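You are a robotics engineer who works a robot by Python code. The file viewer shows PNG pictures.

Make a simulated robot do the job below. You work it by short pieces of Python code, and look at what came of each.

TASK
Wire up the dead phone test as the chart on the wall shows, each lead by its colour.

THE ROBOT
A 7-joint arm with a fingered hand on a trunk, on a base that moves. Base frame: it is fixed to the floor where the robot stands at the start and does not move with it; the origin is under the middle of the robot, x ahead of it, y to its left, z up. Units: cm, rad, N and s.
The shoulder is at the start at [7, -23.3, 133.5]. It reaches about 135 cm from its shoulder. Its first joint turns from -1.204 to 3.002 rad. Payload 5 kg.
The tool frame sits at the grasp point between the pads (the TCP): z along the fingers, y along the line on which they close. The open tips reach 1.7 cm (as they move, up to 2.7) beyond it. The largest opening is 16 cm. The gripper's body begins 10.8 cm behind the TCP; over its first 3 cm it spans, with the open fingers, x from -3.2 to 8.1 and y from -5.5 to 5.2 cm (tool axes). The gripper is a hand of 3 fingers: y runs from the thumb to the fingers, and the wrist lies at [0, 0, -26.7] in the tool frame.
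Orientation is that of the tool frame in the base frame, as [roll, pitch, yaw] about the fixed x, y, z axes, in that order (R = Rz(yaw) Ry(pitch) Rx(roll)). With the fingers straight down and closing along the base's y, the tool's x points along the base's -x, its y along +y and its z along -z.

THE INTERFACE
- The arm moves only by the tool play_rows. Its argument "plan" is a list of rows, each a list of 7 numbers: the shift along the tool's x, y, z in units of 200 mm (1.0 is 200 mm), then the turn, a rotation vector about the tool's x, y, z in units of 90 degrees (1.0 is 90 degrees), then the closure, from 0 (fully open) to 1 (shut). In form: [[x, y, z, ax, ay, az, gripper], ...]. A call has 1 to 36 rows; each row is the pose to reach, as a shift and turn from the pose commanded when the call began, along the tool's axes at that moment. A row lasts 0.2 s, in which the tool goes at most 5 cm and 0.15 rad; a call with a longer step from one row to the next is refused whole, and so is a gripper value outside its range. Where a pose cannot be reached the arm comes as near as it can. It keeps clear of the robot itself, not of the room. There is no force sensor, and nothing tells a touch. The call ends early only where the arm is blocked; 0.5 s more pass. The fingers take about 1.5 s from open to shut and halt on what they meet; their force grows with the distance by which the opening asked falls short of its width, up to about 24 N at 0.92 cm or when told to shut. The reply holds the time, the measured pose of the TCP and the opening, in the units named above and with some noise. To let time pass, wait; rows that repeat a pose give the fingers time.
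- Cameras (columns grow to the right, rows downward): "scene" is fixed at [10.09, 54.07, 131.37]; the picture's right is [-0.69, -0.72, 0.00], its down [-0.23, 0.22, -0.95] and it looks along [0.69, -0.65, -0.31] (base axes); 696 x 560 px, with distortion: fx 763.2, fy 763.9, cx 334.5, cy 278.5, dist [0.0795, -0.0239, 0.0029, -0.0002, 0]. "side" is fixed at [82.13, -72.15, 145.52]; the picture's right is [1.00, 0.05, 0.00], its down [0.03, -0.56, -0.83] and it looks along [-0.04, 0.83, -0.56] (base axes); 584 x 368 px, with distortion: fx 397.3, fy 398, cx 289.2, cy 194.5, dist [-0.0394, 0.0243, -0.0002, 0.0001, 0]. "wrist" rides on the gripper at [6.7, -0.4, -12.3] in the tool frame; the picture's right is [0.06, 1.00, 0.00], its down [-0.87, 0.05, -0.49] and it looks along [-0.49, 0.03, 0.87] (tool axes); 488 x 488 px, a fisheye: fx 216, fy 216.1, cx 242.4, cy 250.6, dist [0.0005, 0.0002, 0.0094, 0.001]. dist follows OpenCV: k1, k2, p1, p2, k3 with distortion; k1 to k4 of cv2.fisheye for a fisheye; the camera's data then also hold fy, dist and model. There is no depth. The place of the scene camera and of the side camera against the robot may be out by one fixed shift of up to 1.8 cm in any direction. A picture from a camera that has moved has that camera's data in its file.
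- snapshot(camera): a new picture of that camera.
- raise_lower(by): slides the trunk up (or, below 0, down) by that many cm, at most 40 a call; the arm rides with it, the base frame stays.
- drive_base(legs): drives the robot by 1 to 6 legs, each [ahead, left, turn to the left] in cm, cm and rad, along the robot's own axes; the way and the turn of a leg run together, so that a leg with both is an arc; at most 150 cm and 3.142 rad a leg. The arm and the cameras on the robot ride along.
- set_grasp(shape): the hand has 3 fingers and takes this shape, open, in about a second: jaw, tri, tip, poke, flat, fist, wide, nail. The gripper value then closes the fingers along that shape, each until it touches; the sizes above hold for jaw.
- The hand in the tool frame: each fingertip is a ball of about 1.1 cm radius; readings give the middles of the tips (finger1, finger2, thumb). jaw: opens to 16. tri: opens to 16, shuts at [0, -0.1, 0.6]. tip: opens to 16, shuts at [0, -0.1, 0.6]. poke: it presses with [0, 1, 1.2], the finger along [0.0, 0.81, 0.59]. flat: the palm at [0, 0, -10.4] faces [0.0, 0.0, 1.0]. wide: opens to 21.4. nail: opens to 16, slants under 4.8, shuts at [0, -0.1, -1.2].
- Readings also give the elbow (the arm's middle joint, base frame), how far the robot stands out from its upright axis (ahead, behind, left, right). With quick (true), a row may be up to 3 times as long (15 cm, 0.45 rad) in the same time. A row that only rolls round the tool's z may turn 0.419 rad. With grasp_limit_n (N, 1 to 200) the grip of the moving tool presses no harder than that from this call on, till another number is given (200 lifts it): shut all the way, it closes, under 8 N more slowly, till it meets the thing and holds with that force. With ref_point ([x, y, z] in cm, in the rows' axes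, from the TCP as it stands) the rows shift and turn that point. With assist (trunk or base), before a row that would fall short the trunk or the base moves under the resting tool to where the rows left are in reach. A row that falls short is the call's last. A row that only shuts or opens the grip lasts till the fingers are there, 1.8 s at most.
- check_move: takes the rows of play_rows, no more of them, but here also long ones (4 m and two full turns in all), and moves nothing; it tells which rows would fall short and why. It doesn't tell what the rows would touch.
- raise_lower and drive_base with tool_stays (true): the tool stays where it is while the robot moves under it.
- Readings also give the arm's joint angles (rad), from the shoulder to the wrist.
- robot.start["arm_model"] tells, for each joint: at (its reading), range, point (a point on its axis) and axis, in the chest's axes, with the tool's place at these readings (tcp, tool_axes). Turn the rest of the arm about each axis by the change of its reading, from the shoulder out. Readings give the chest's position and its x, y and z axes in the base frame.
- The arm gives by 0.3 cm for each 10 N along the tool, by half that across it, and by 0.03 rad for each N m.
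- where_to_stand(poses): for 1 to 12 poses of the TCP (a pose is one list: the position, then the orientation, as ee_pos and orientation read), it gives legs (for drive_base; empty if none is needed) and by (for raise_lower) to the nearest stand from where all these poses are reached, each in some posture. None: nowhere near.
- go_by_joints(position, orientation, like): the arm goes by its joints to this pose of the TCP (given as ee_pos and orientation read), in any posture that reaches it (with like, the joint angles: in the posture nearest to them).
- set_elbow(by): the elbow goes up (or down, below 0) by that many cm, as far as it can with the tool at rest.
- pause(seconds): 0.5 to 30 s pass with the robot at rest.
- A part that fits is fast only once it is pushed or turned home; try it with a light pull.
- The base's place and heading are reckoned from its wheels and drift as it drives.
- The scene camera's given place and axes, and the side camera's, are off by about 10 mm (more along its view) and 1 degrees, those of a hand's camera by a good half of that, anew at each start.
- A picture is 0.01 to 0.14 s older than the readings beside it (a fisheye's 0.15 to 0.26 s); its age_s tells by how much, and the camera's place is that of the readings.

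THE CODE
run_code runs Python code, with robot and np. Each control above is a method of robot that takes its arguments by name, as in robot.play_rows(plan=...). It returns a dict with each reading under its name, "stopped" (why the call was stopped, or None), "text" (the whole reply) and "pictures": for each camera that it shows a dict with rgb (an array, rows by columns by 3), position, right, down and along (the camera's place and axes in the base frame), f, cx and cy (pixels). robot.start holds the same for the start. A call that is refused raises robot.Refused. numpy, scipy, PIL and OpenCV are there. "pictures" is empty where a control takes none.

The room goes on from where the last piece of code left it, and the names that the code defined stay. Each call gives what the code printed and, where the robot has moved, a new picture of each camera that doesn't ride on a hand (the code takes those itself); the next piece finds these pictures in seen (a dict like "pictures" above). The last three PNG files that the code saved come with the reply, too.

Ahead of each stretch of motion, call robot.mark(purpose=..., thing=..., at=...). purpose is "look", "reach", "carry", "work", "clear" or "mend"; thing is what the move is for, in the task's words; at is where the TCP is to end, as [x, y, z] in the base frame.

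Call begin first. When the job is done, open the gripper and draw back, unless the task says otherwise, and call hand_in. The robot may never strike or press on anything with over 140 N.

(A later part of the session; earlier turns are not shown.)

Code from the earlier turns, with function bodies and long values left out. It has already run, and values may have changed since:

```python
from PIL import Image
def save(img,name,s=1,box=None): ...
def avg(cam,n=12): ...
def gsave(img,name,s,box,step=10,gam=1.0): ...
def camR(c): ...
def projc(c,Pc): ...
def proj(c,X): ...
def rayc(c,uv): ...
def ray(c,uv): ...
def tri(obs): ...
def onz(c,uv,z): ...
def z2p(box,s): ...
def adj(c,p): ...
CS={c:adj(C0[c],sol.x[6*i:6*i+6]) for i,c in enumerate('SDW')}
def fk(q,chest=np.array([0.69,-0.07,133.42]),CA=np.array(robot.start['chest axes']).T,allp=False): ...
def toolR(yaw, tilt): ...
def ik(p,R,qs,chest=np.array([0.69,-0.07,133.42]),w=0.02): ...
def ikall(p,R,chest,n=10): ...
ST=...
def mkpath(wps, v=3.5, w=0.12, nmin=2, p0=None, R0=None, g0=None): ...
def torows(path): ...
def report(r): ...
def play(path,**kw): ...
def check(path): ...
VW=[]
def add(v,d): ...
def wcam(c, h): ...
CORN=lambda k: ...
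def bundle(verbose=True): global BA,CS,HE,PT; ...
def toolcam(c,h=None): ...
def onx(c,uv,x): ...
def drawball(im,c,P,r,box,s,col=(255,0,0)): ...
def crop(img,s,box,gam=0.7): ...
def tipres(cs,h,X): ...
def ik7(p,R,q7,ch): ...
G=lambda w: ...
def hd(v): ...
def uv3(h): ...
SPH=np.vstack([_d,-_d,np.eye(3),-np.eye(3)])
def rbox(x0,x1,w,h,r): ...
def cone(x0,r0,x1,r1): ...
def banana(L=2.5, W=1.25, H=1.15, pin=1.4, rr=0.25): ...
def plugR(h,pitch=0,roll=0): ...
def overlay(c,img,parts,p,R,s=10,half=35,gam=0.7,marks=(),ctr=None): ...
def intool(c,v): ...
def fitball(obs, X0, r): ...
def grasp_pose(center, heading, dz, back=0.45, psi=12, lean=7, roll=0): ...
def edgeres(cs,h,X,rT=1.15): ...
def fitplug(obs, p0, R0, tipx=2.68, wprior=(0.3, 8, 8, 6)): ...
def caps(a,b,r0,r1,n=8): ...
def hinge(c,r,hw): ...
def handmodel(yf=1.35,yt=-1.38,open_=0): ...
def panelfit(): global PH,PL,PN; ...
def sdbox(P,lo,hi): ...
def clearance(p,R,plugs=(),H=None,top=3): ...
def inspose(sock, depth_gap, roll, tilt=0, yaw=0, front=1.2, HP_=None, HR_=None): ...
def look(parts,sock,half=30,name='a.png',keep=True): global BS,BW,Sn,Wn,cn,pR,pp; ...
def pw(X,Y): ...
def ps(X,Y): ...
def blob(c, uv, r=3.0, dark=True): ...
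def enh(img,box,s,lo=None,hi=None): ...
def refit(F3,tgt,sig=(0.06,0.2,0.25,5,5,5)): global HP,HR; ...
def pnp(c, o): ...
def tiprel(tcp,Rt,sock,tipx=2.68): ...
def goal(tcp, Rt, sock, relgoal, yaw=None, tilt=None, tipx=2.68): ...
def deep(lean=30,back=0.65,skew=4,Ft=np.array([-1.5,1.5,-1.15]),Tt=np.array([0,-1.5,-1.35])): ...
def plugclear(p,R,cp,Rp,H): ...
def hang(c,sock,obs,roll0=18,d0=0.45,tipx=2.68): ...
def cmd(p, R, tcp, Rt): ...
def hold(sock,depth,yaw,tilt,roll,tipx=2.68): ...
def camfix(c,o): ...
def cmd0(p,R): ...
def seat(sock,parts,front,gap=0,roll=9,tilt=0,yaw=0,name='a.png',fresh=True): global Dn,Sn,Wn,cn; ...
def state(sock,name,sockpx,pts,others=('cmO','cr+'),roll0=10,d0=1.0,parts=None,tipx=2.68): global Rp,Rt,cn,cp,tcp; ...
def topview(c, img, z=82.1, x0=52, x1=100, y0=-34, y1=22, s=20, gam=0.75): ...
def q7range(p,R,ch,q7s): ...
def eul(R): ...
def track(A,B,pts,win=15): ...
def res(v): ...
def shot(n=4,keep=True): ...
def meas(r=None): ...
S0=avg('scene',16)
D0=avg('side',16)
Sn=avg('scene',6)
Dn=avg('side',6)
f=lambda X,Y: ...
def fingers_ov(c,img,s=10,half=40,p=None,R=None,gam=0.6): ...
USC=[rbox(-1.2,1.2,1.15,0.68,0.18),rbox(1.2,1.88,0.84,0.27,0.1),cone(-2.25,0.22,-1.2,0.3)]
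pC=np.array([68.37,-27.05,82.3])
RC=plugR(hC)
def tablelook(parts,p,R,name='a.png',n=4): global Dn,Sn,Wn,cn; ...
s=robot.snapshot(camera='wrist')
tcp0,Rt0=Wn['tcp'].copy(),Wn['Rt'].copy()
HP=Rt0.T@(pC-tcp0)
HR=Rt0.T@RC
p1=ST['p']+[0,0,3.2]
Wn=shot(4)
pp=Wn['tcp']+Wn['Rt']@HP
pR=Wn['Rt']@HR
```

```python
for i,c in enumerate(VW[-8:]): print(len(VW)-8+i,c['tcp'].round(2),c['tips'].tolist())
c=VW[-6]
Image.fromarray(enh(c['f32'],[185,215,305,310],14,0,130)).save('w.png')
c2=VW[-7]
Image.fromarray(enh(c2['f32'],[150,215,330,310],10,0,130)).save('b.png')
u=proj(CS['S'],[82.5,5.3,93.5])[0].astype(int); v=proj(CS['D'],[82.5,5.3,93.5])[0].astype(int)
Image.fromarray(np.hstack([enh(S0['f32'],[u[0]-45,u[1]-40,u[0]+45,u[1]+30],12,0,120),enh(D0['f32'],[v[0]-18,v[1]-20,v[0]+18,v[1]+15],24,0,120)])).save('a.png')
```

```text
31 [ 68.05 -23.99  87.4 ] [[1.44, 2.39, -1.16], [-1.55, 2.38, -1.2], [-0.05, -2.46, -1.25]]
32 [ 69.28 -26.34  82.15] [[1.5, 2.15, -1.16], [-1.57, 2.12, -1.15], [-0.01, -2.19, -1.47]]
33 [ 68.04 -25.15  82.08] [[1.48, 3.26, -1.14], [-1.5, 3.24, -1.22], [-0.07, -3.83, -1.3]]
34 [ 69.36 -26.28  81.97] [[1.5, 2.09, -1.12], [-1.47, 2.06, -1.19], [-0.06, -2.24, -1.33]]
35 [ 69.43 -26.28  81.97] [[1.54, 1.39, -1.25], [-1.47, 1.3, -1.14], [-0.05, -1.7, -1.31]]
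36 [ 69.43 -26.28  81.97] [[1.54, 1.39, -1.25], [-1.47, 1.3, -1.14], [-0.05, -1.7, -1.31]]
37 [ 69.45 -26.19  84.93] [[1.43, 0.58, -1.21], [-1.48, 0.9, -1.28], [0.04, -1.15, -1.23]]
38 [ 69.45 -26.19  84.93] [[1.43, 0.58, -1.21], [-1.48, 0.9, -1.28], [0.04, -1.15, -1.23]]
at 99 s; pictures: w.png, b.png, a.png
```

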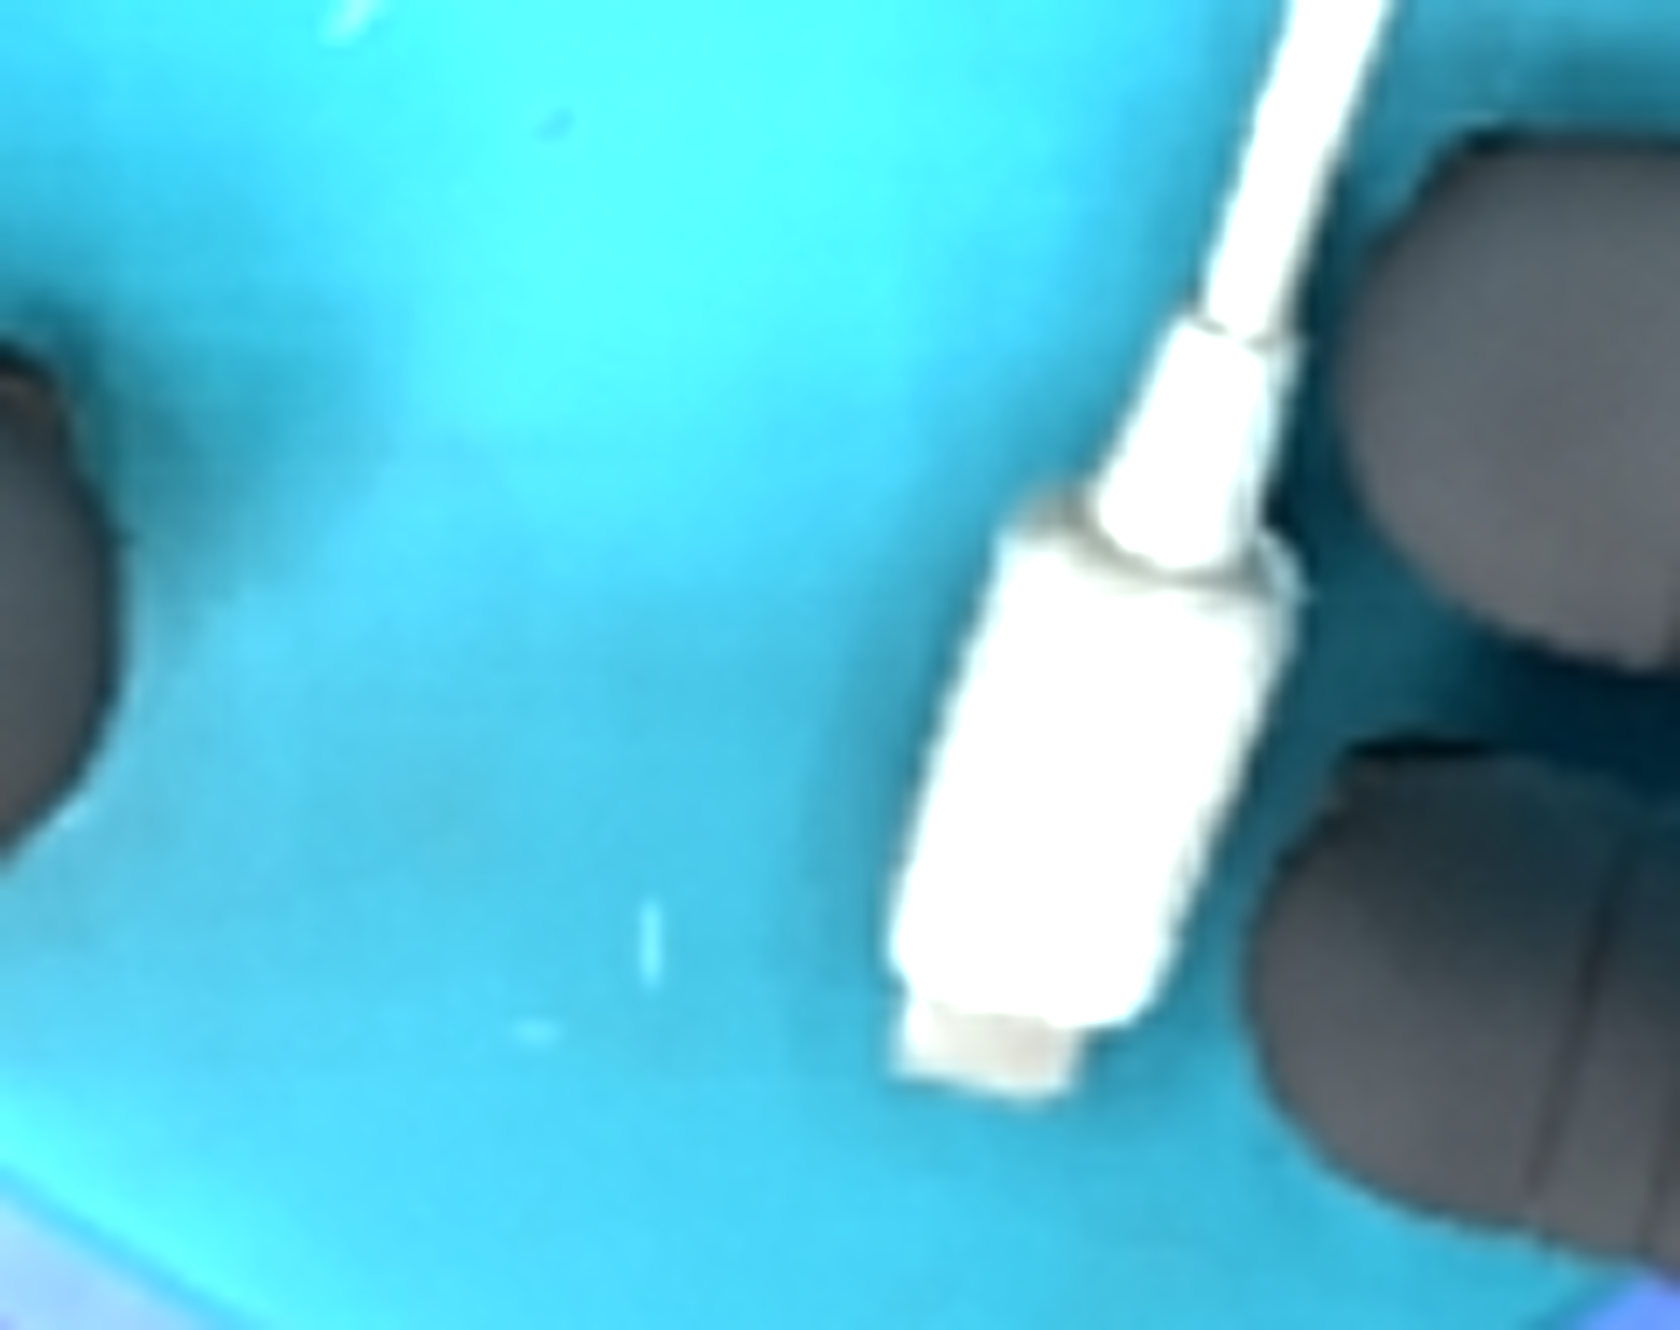

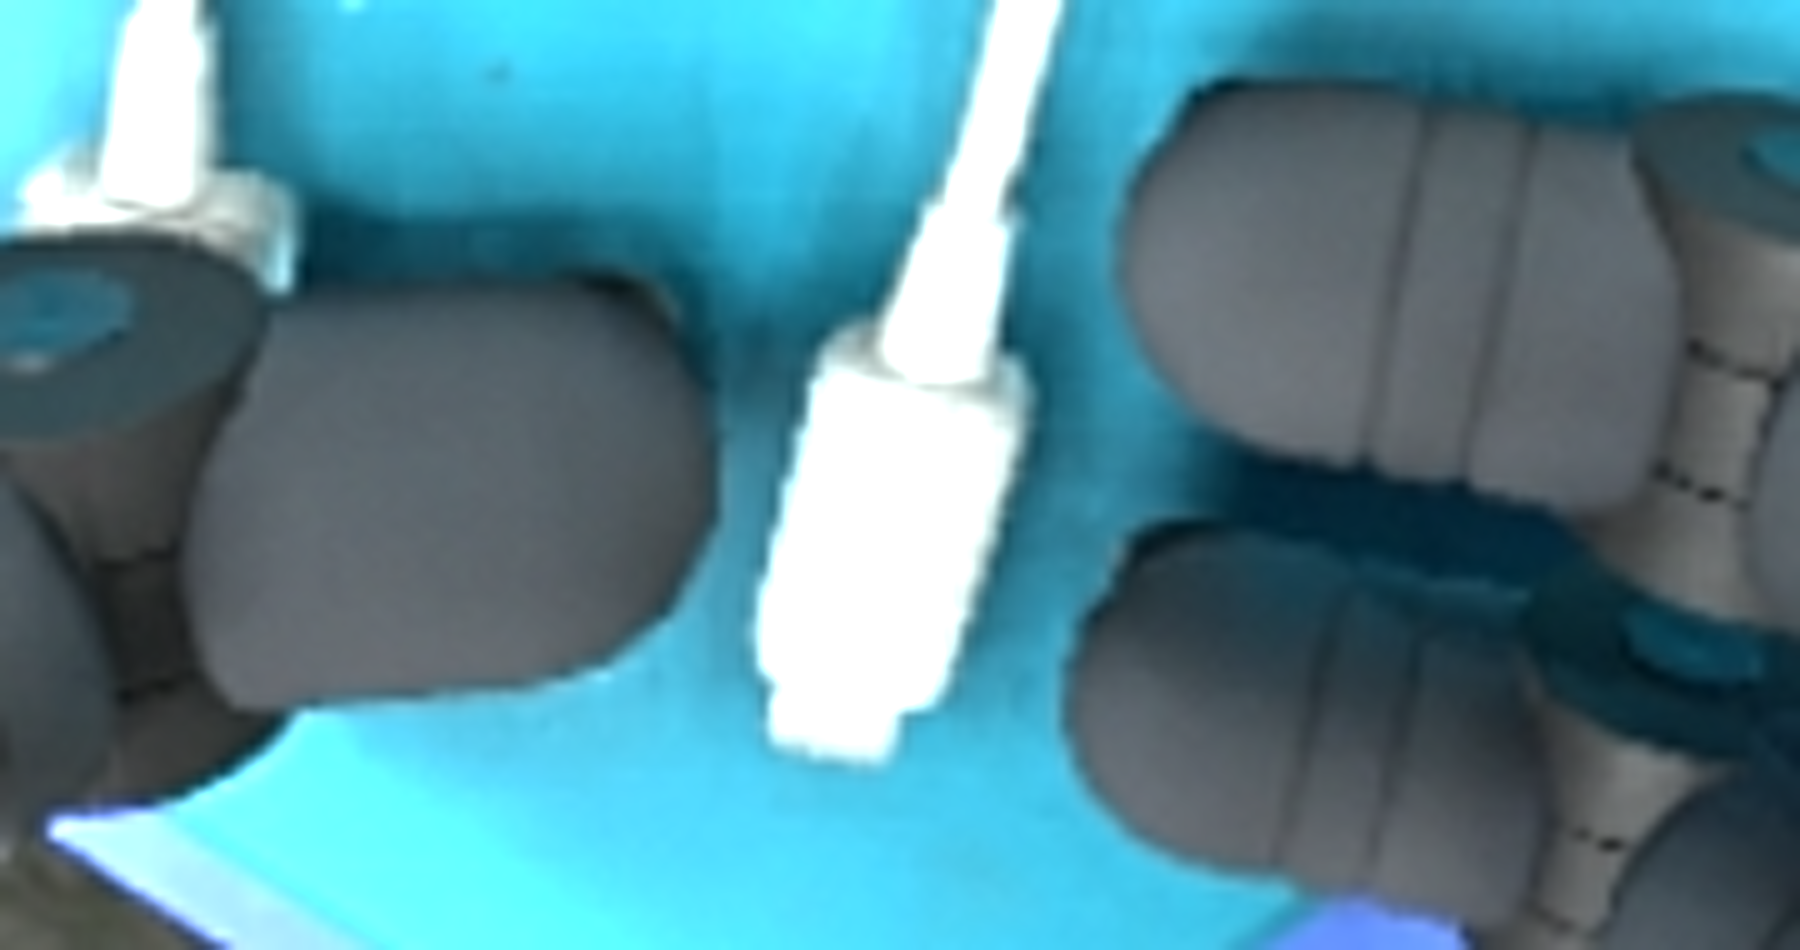

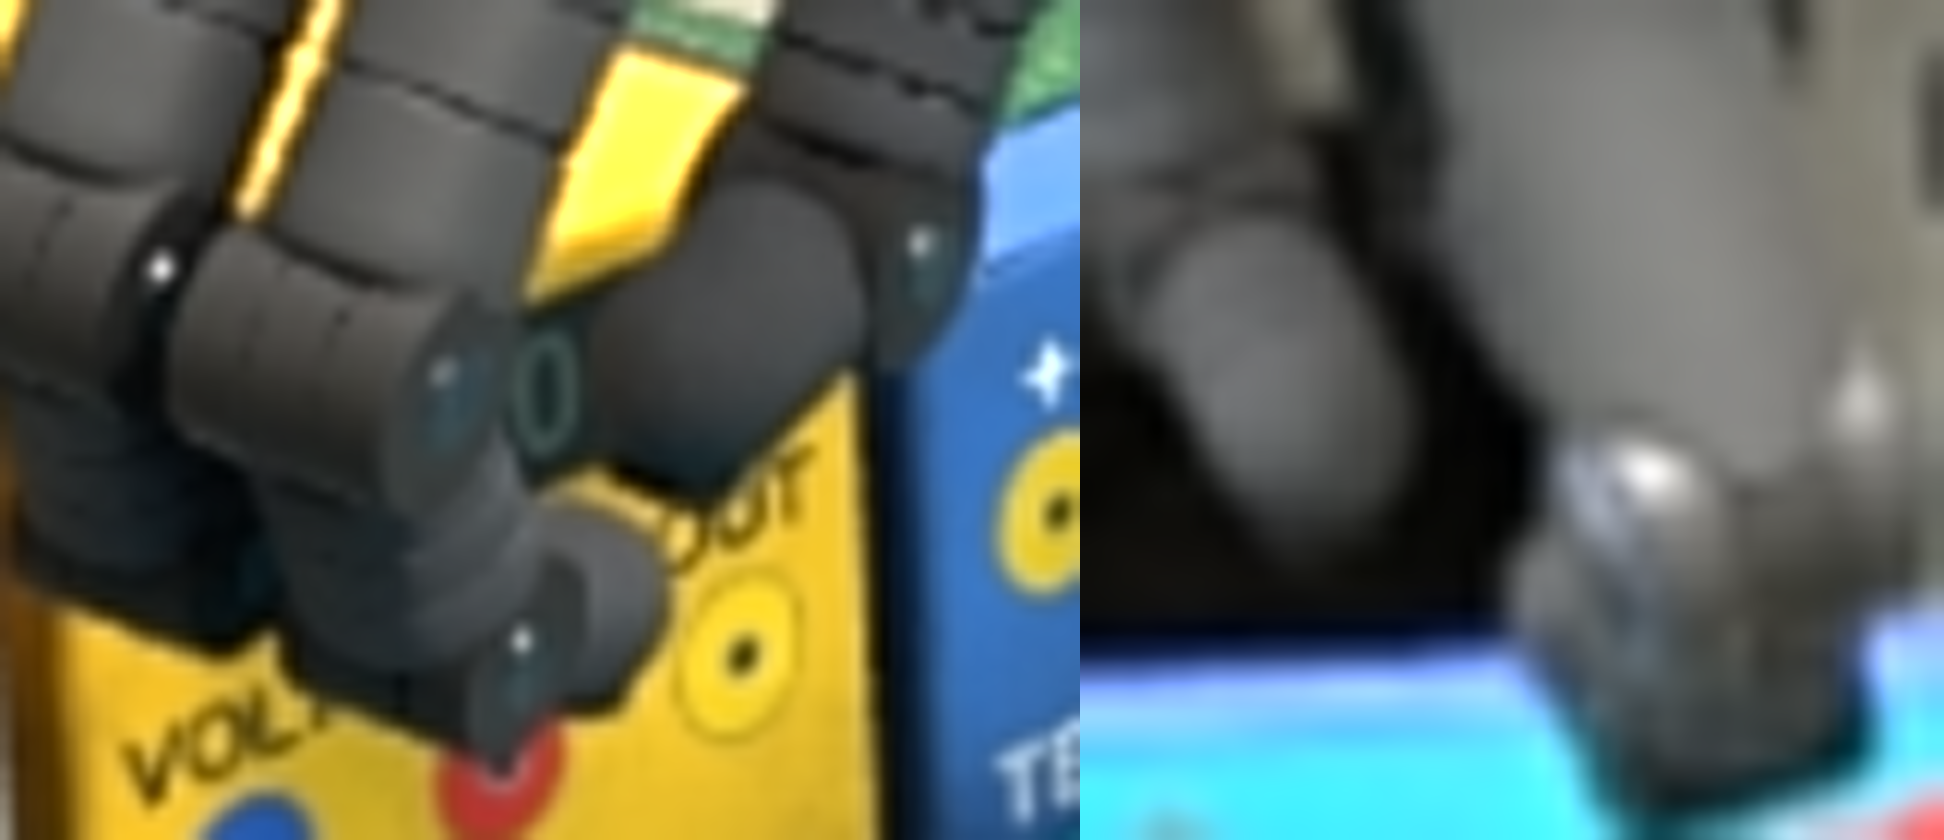

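```python
c=VW[32]; tc=toolcam(c); f=lambda X,Y:np.array([150+(X+0.5)/10-0.5,215+(Y+0.5)/10-0.5])
for nm,i,nc,inner in [('B',0,(1205,85),(1120,250)),('F',1,(1140,535),(1062,690)),('T',2,(645,275),(720,470))]:
    t=c['tips'][i]
    for dz in (1.0,1.2):
        print(nm,'nail corner rel',dz,(onz(tc,f(*nc),t[2]+dz)-t).round(2))
    print('  inner rel',(onz(tc,f(*inner),t[2])-t).round(2))
Image.fromarray(overlay(tc,c['f32'],[t+1.1*SPH for t in c['tips']],np.zeros(3),np.eye(3),8,70,0.6)).save('w.png')
# earlier holds of the red plug
for i,c in enumerate(VW[:31]): print(i,c['tcp'].round(2),c['tips'].tolist())
```

```text
B nail corner rel 1.0 [ 0.56 -0.59  1.  ]
B nail corner rel 1.2 [ 0.47 -0.56  1.2 ]
  inner rel [-0.02 -1.1  -0.  ]
F nail corner rel 1.0 [ 0.54 -0.61  1.  ]
F nail corner rel 1.2 [ 0.41 -0.58  1.2 ]
  inner rel [ 0.06 -1.12 -0.  ]
T nail corner rel 1.0 [0.84 0.62 1.  ]
T nail corner rel 1.2 [0.73 0.59 1.2 ]
  inner rel [ 0.18  1.14 -0.  ]
0 [ 61.34  32.45 118.57] [[1.49, 8.96, 0.71], [-1.56, 9.0, 0.72], [0.02, -9.18, 0.54]]
1 [ 71.97  10.88 103.22] [[1.51, 2.74, -1.2], [-1.47, 2.73, -1.13], [-0.02, -2.81, -1.25]]
2 [77.43  2.03 96.02] [[1.5, 2.45, 0.58], [-1.5, 2.45, 0.58], [0.0, -3.5, 0.52]]
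3 [81.24 -4.47 86.65] [[1.51, 2.18, 0.63], [-1.49, 2.17, 0.59], [0.0, -2.3, 0.45]]
4 [81.02 -4.62 83.84] [[1.51, 1.14, 0.43], [-1.54, 1.47, 0.63], [0.01, -1.04, 0.29]]
5 [80.47 -4.82 83.86] [[1.53, 2.3, 0.41], [-1.46, 2.07, 0.44], [-0.04, -2.18, 0.22]]
6 [80.96 -4.05 84.19] [[1.56, 1.91, 0.6], [-1.51, 1.89, 0.59], [0.0, -2.12, 0.52]]
7 [81.05 -4.18 84.02] [[1.47, 1.19, 0.56], [-1.5, 1.31, 0.58], [-0.02, -1.37, 0.37]]
8 [81.11 -2.78 88.1 ] [[1.5, 0.48, 0.47], [-1.51, 0.47, 0.54], [0.02, -0.51, 0.22]]
9 [81.03 -3.42 84.34] [[1.48, 2.0, -1.04], [-1.53, 1.99, -1.06], [-0.05, -2.19, -1.32]]
10 [81.54 -3.59 82.36] [[1.49, 1.19, -1.15], [-1.44, 1.29, -1.23], [-0.04, -1.43, -1.48]]
11 [81.65 -3.54 82.25] [[1.41, 1.31, -1.38], [-1.52, 1.28, -1.31], [-0.04, -1.58, -1.5]]
12 [81.51 -3.32 85.58] [[1.5, 1.36, -1.19], [-1.45, 1.34, -1.14], [0.0, -1.36, -1.35]]
13 [84.49  9.14 86.21] [[1.54, 0.98, -1.28], [-1.56, 1.28, -1.13], [0.01, -1.32, -1.34]]
14 [85.07  8.72 86.47] [[1.54, 0.98, -1.28], [-1.56, 1.28, -1.13], [0.01, -1.32, -1.34]]
15 [85.99  9.13 86.08] [[1.54, 0.98, -1.28], [-1.53, 1.39, -1.16], [0.01, -1.32, -1.34]]
16 [86.4   9.12 86.31] [[1.49, 0.63, -1.35], [-1.53, 1.39, -1.16], [-0.04, -1.23, -1.33]]
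17 [86.48  9.47 84.53] [[1.49, 2.17, -1.17], [-1.5, 2.22, -1.11], [0.01, -2.3, -1.29]]
18 [86.74  9.42 84.84] [[1.5, 0.45, -1.47], [-1.47, 1.56, -1.11], [-0.01, -0.94, -1.58]]
19 [86.4   9.12 85.03] [[1.54, 1.14, -1.34], [-1.51, 1.24, -1.21], [-0.06, -1.39, -1.35]]
20 [86.72  9.06 85.26] [[1.44, 0.98, -1.35], [-1.51, 1.24, -1.21], [0.02, -1.15, -1.53]]
21 [86.98  9.15 85.17] [[1.57, 0.9, -1.28], [-1.54, 1.43, -1.23], [-0.06, -0.99, -1.57]]
22 [87.    9.17 85.17] [[1.57, 0.9, -1.28], [-1.54, 1.43, -1.23], [-0.06, -0.99, -1.57]]
23 [83.39  8.18 91.97] [[1.6, 2.51, -1.23], [-1.47, 2.55, -1.01], [0.02, -2.6, -1.37]]
24 [86.15  9.23 84.84] [[1.51, 1.01, -1.36], [-1.58, 1.33, -1.23], [-0.03, -1.28, -1.47]]
25 [86.23  9.22 85.17] [[1.6, 0.86, -1.3], [-1.58, 1.33, -1.23], [0.02, -1.2, -1.45]]
26 [86.57  9.1  84.89] [[1.6, 0.86, -1.3], [-1.5, 1.42, -1.24], [0.06, -1.11, -1.54]]
27 [86.81  9.23 84.92] [[1.47, 0.8, -1.43], [-1.5, 1.42, -1.24], [0.06, -1.11, -1.54]]
28 [82.59  5.32 92.65] [[1.44, 2.39, -1.16], [-1.55, 2.38, -1.2], [-0.05, -2.46, -1.25]]
29 [82.59  5.32 92.65] [[1.44, 2.39, -1.16], [-1.55, 2.38, -1.2], [-0.05, -2.46, -1.25]]
30 [82.82  4.81 92.62] [[1.44, 2.39, -1.16], [-1.55, 2.38, -1.2], [-0.05, -2.46, -1.25]]
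at 99 s; pictures: w.png
```

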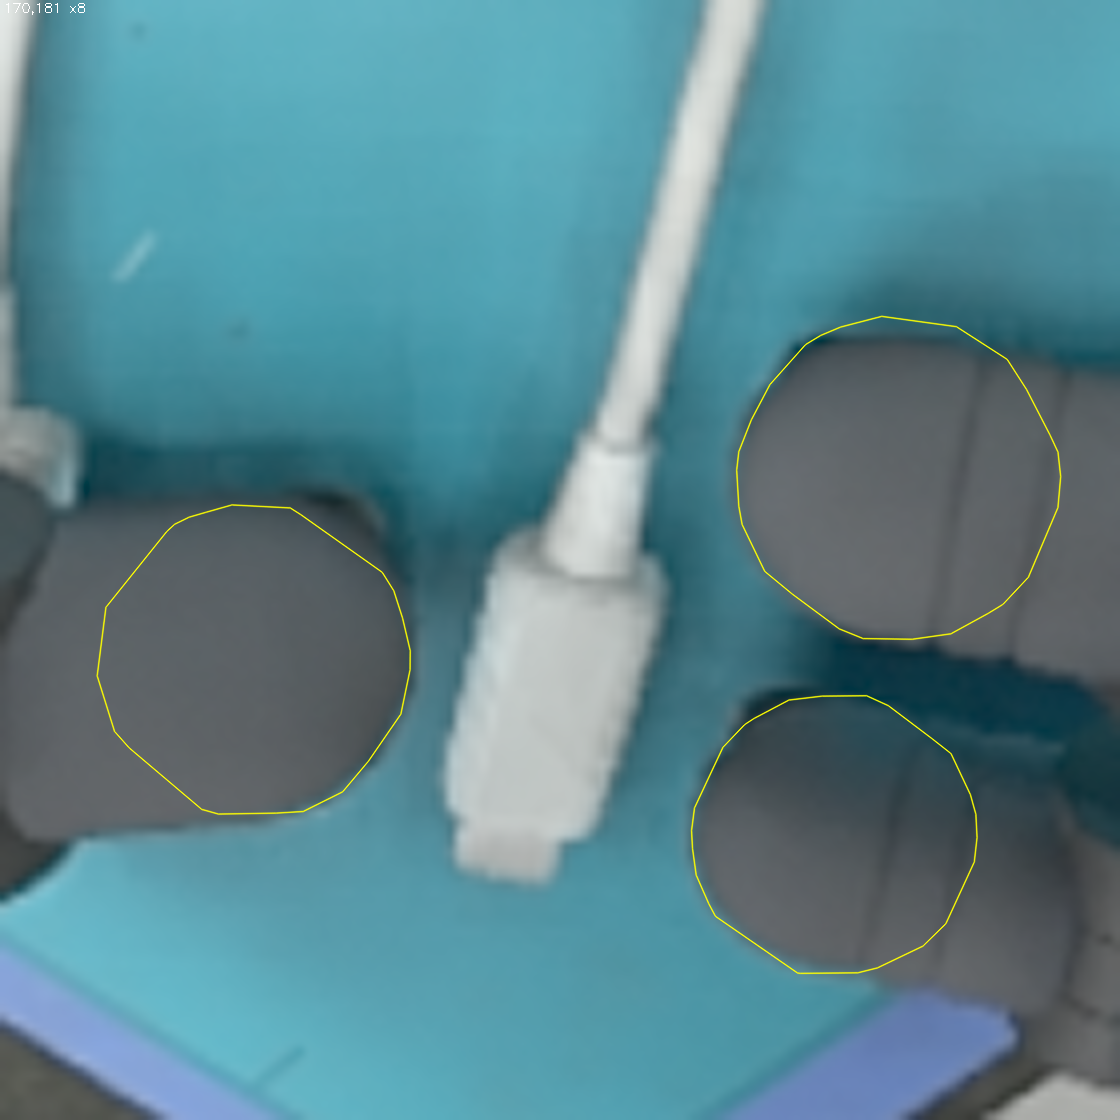

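```python
USC=[rbox(-1.2,1.2,1.22,0.68,0.18),rbox(1.2,1.9,0.84,0.27,0.1),cone(-2.25,0.22,-1.2,0.3)]
fs=lambda X,Y:np.array([429+(X-640+0.5)/10-0.5,311+(Y-640+0.5)/10-0.5]); fd=lambda X,Y:np.array([204+(X-1280+0.5)/16-0.5,306+(Y-640+0.5)/16-0.5])
print(tri([(CS['S'],fs(1108,1163)),(CS['D'],fd(1505,1250))]))
t=onz(CS['S'],fs(1106,1163),82.3); rl=onz(CS['S'],fs(802,1164),82.3); print(t,rl,hd(t-rl),np.linalg.norm(t-rl))
t2=onz(CS['D'],fd(1508,1252),82.3); b2=onz(CS['D'],fd(1650,1120),82.55); print(t2,b2)
hC=-129; pC=np.r_[(t2*0.6+t*0.4-1.9*uv3(hC))[:2],82.3]; RC=plugR(hC); print(pC)
a=np.hstack([overlay(CS['S'],Sn['f32'],USC,pC,RC,16,24,0.8),overlay(CS['D'],Dn['f32'],USC,pC,RC,24,16,0.8)])
Image.fromarray(a).save('a.png')
```

```text
(array([ 67.065, -28.469,  82.262]), [array([-0.4, -0.1]), array([-0.3,  0.1])])
[ 66.984 -28.397  82.3  ] [ 69.868 -25.274  82.3  ] -132.7215895764116 4.251028043214787
[ 67.157 -28.488  82.3  ] [ 68.541 -26.82   82.55 ]
[ 68.284 -26.975  82.3  ]
at 99 s; pictures: a.png
```

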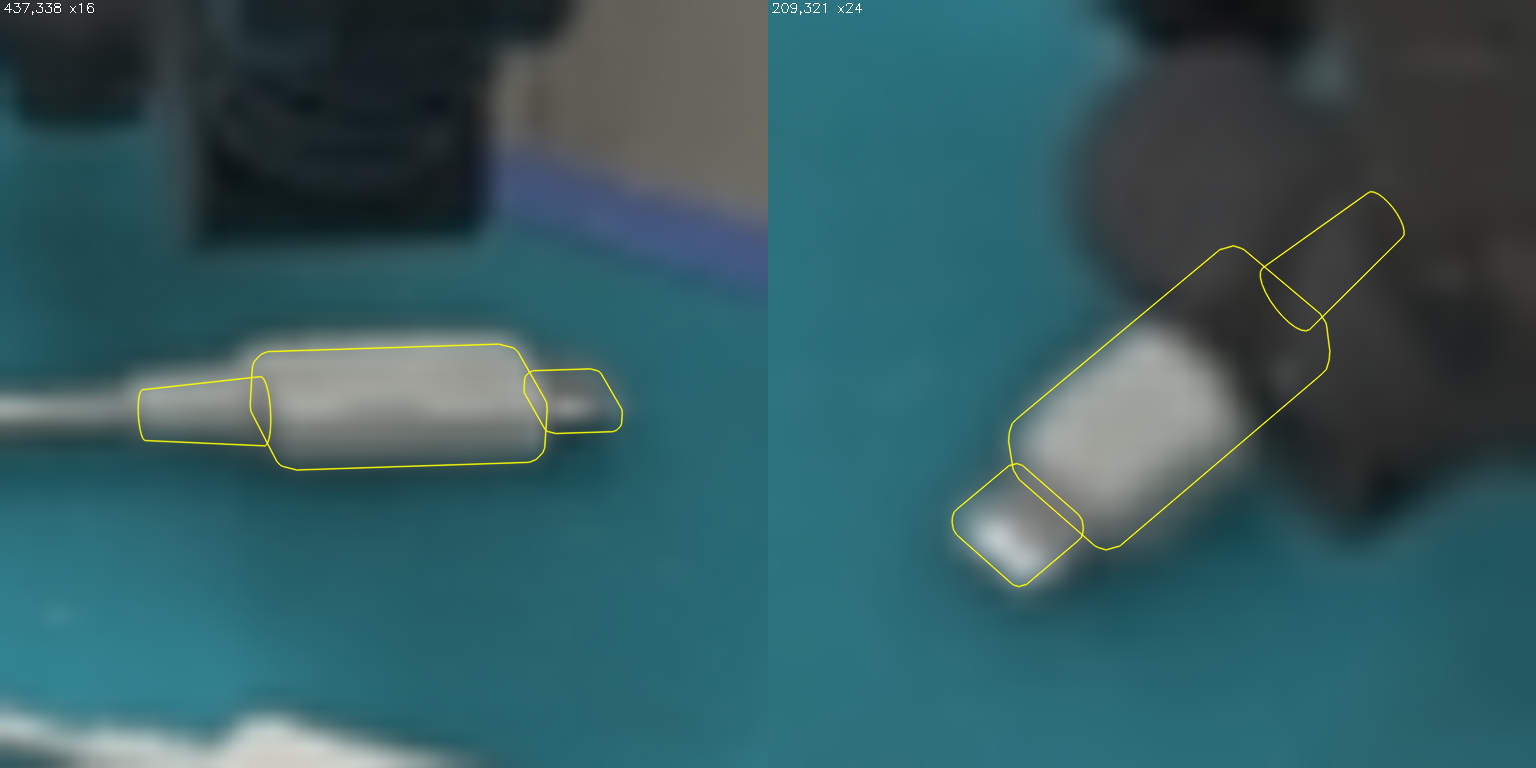

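```python
hC=-131.5; pC=np.array([68.3,-27.17,82.3]); RC=plugR(hC); off=np.array([0.05,-0.12,0])
pg,Rg=grasp_pose(pC-off,hC,-0.13,back=0.45,psi=14,lean=-1,roll=1.5)
robot.mark(purpose='mend',thing="white lead's small plug",at=[float(x) for x in pg])
path=mkpath([(pg+[0,0,1.7],Rg,G(2.1)),(pg,Rg,G(2.1))],v=0.6,w=0.08); print(len(path))
r=play(path)
tablelook(USC,pC,RC)
```

```text
8
stopped None | t 101.5 | pos [ 68.99 -26.2   81.91] err [ 0.058 -0.147  0.151] roterr deg [ 0.404 -0.144 -0.126] | open 1.97
  tips [[1.53, 2.16, -1.25], [-1.52, 2.13, -1.15], [0.02, -2.23, -1.43]] q [1.682, 1.065, -2.094, 1.511, -1.119, 0.059, 2.503] elbow [30.21, -37.54, 135.72]
tcp [ 68.974 -26.11   81.799] tips (B,F,T) in plug frame [array([-3.21,  1.5 ,  0.83]), array([-0.25,  2.21,  0.68]), array([-0.69, -2.4 ,  0.87])]
at 102 s; pictures: scene, side, a.png
```

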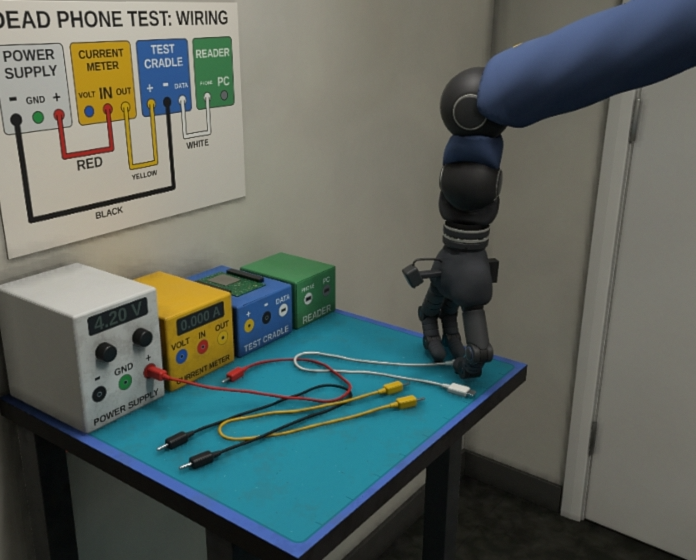

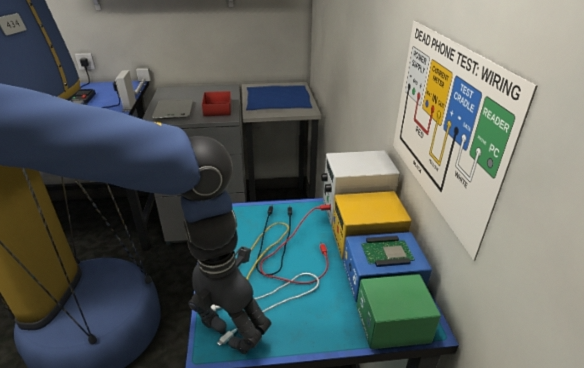

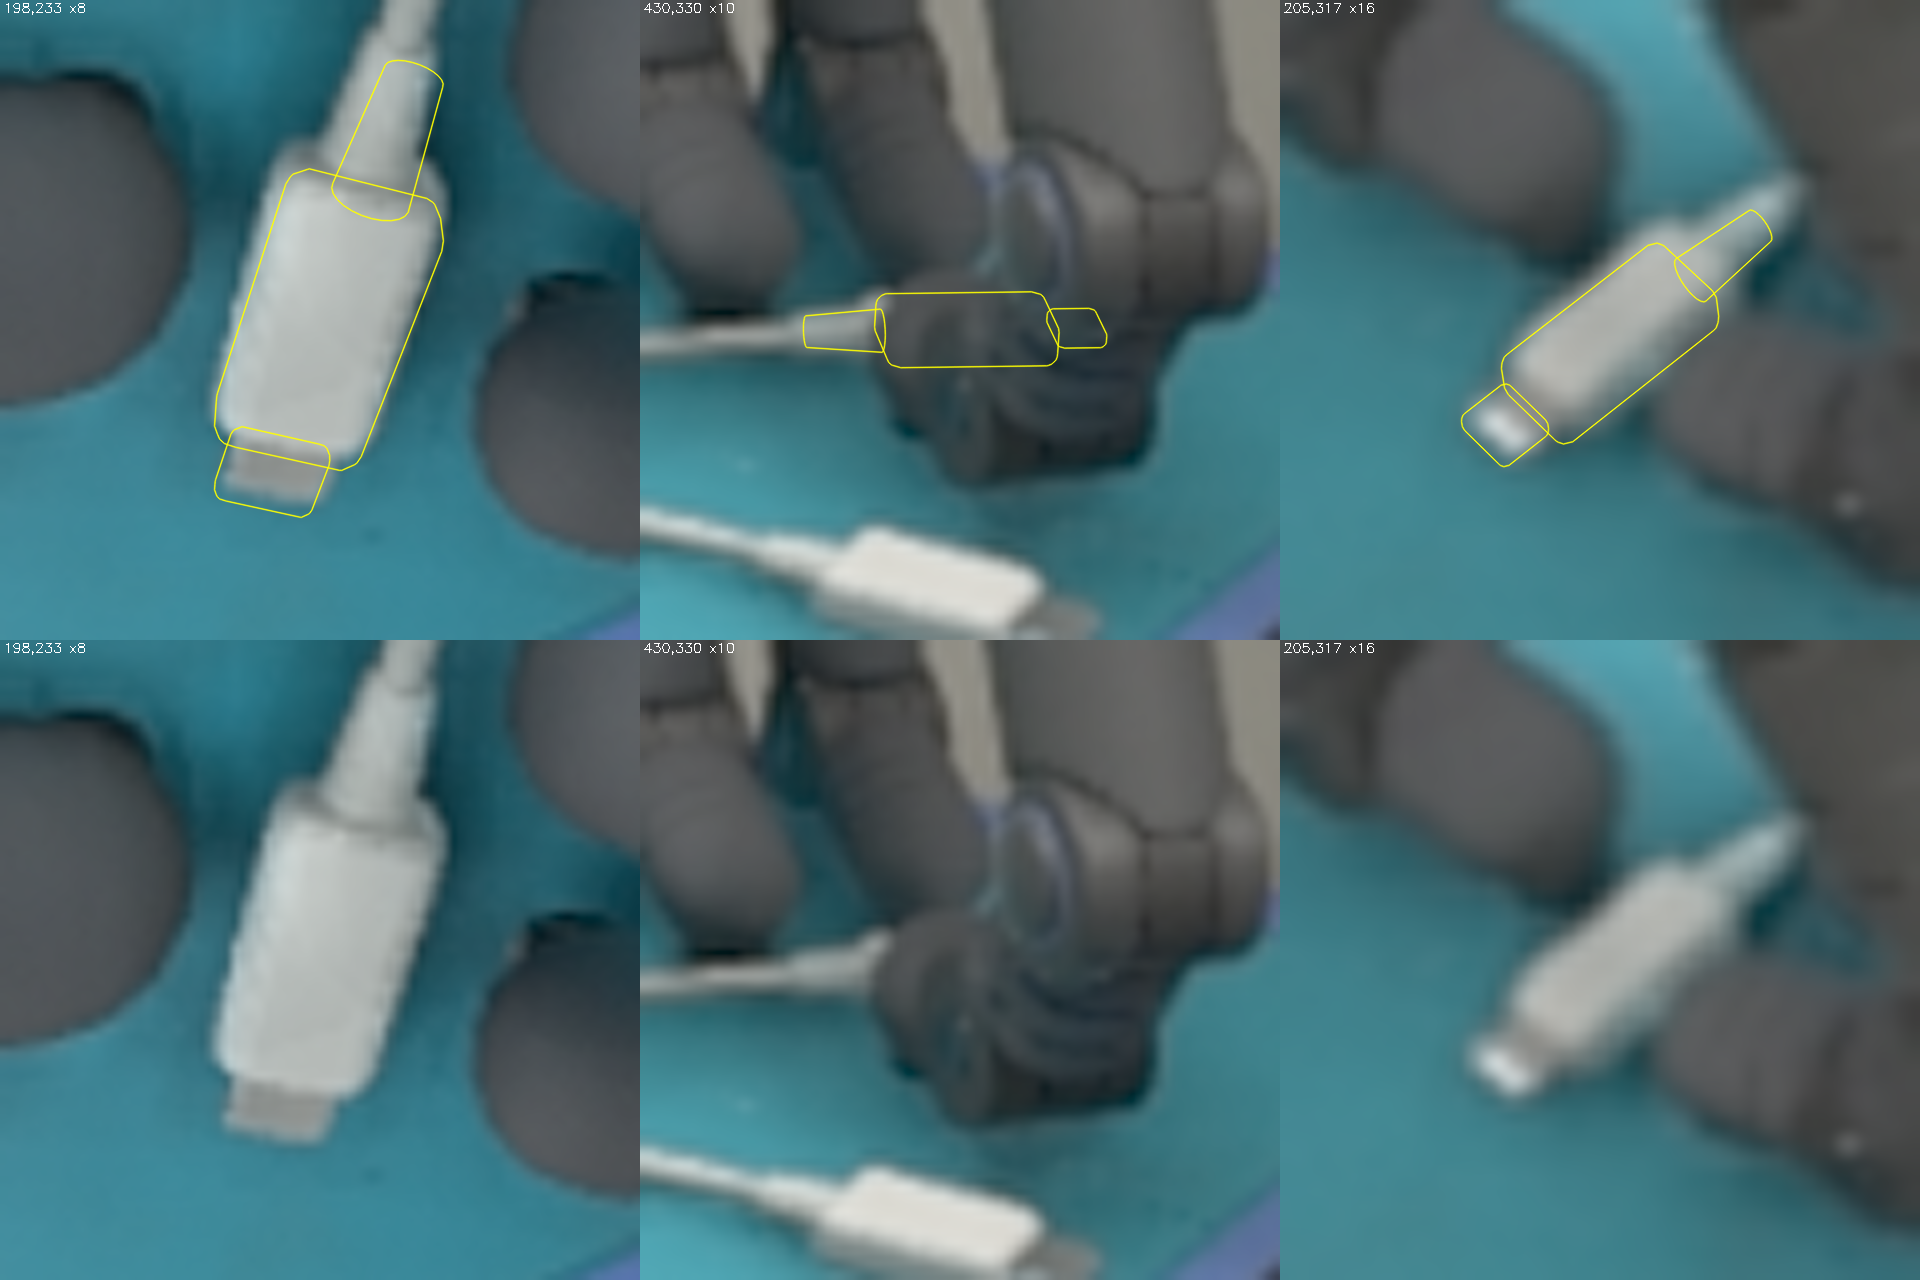

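```python
r=play([(ST['p'],ST['R'],G(w)) for w in (1.3,0.8,0.3,0.3)],grasp_limit_n=18)
tablelook(USC,pC,RC)
```

```text
stopped None | t 103.0 | pos [ 68.98 -26.2   81.92] err [ 0.048 -0.147  0.161] roterr deg [ 0.403 -0.144 -0.241] | open 0.89
  tips [[1.49, 1.39, -1.3], [-1.56, 1.57, -1.28], [0.0, -1.29, -1.55]] q [1.682, 1.066, -2.093, 1.511, -1.119, 0.058, 2.505] elbow [30.21, -37.54, 135.72]
tcp [ 68.956 -26.107  81.813] tips (B,F,T) in plug frame [array([-2.98,  0.75,  0.88]), array([-0.06,  1.65,  0.81]), array([-0.89, -1.5 ,  1.03])]
at 103 s; pictures: scene, side, a.png
```

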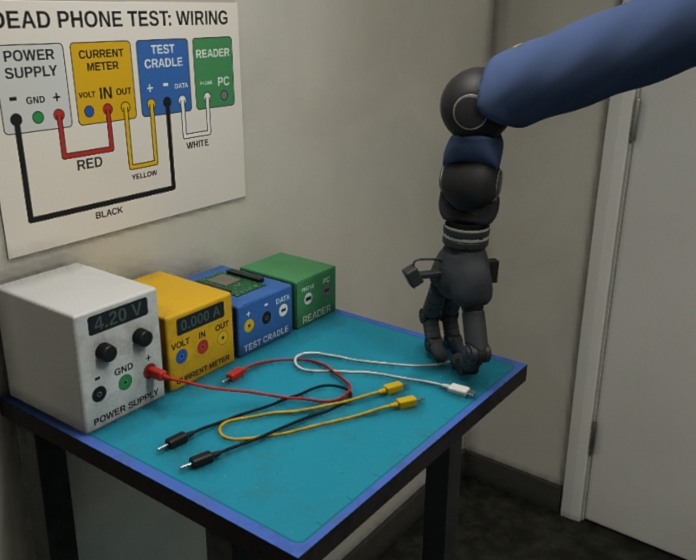

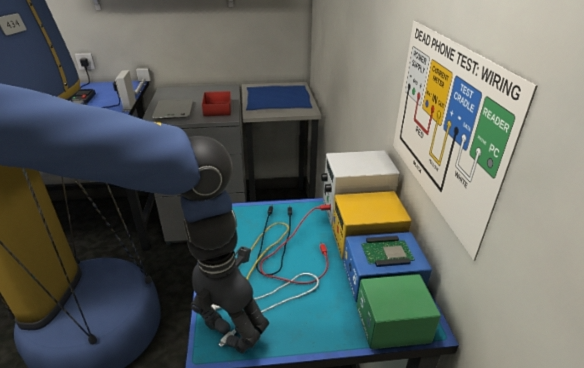

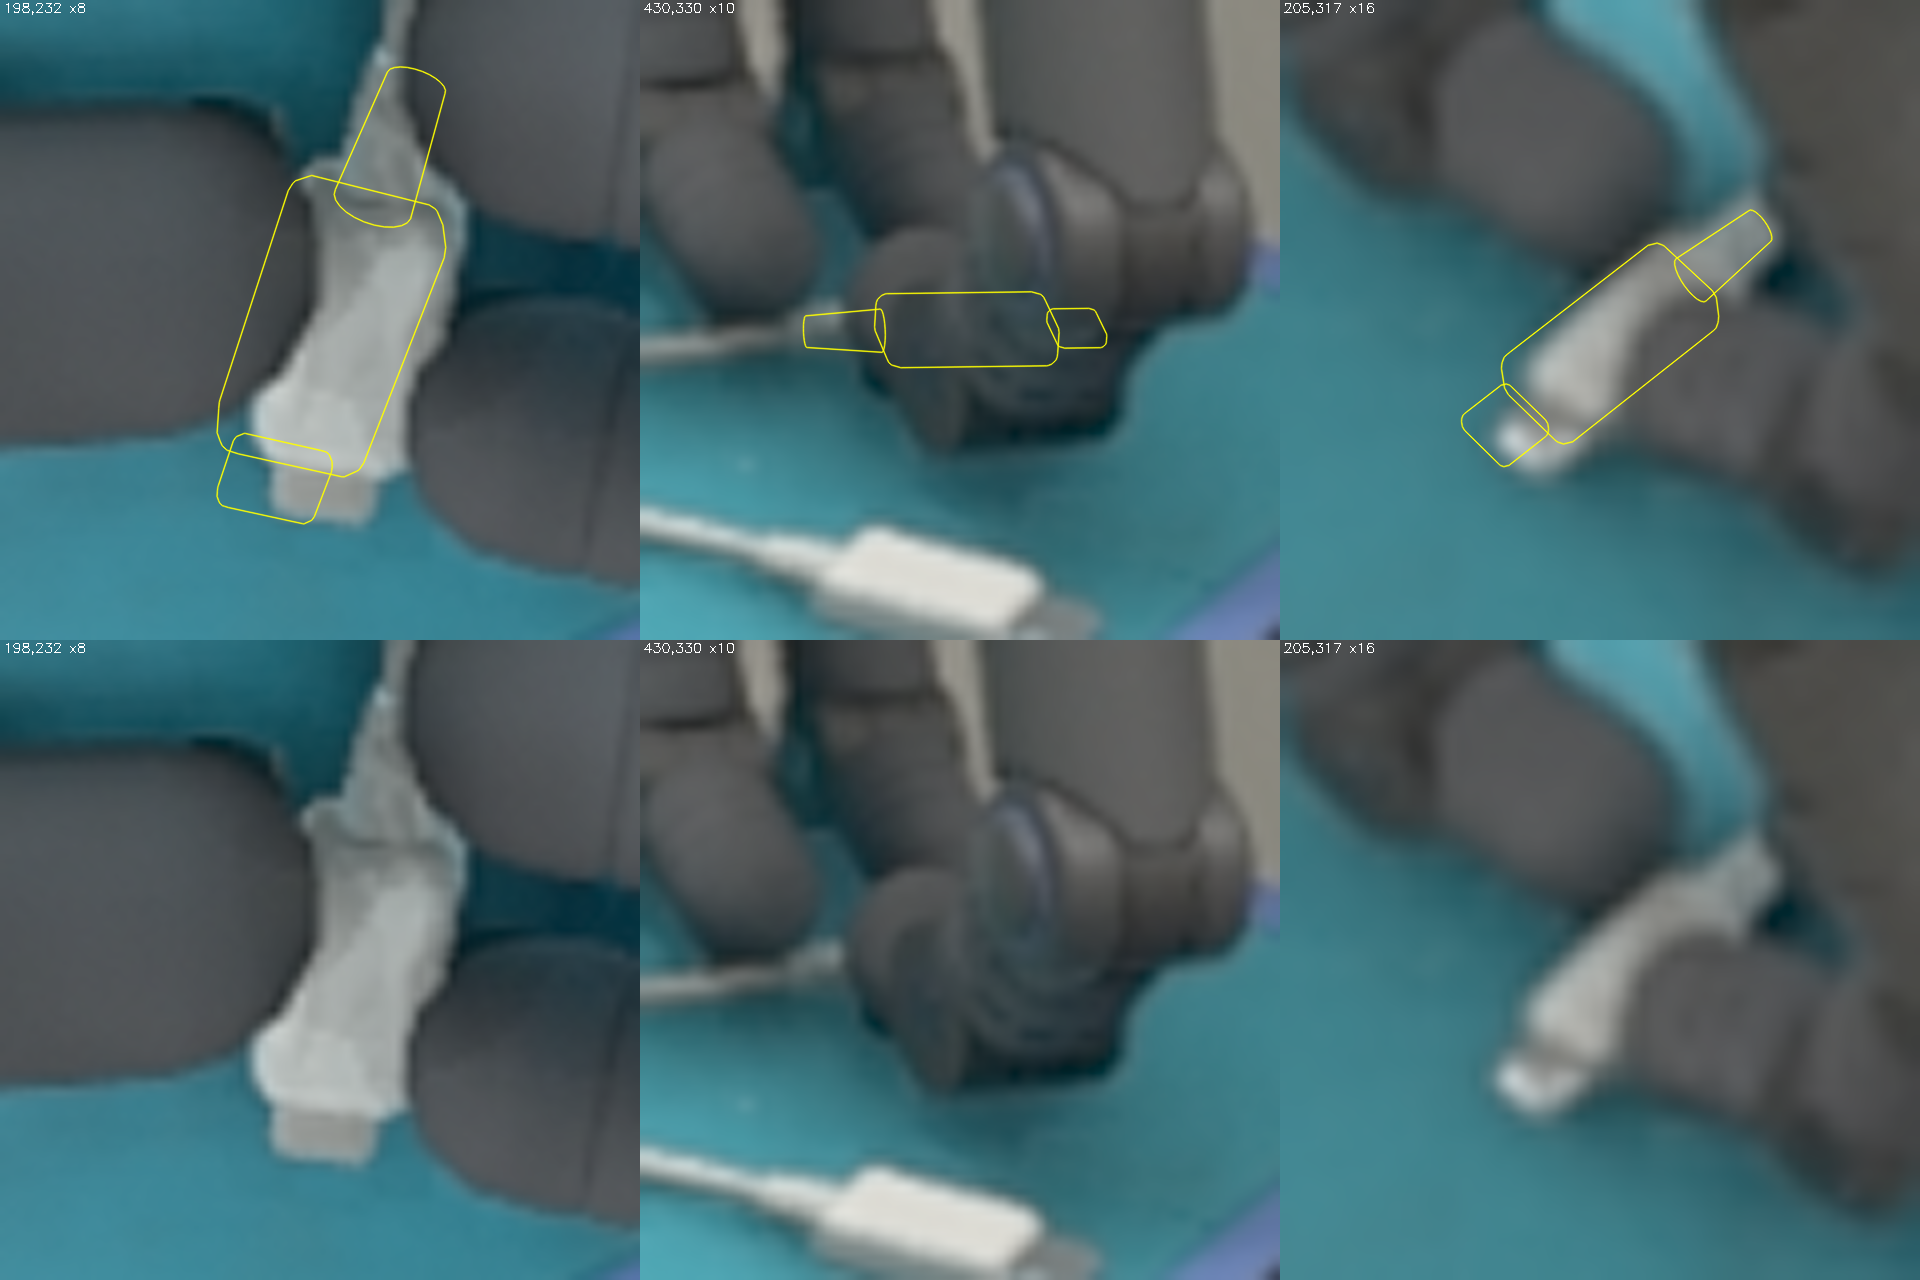

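```python
W_before=Wn
robot.mark(purpose='carry',thing="white lead's small plug",at=[float(x) for x in ST['p']+[0,0,1.6]])
r=play([(ST['p']+[0,0,z],ST['R'],ST['g']) for z in (0.3,0.8,1.3,1.6)])
tablelook(USC,pC+[0,0,1.55],RC)
```

```text
stopped None | t 104.1 | pos [ 68.97 -26.12  83.35] err [ 0.038 -0.067 -0.009] roterr deg [ 0.479 -0.247 -0.127] | open 0.74
  tips [[1.47, 1.33, -1.2], [-1.44, 1.53, -1.19], [0.0, -1.29, -1.55]] q [1.7, 1.075, -2.082, 1.524, -1.143, 0.058, 2.505] elbow [29.88, -37.7, 136.22]
tcp [ 68.898 -26.238  83.406] tips (B,F,T) in plug frame [array([-2.81,  0.74,  0.82]), array([-0.03,  1.63,  0.76]), array([-0.75, -1.46,  1.07])]
at 104 s; pictures: scene, side, a.png
```

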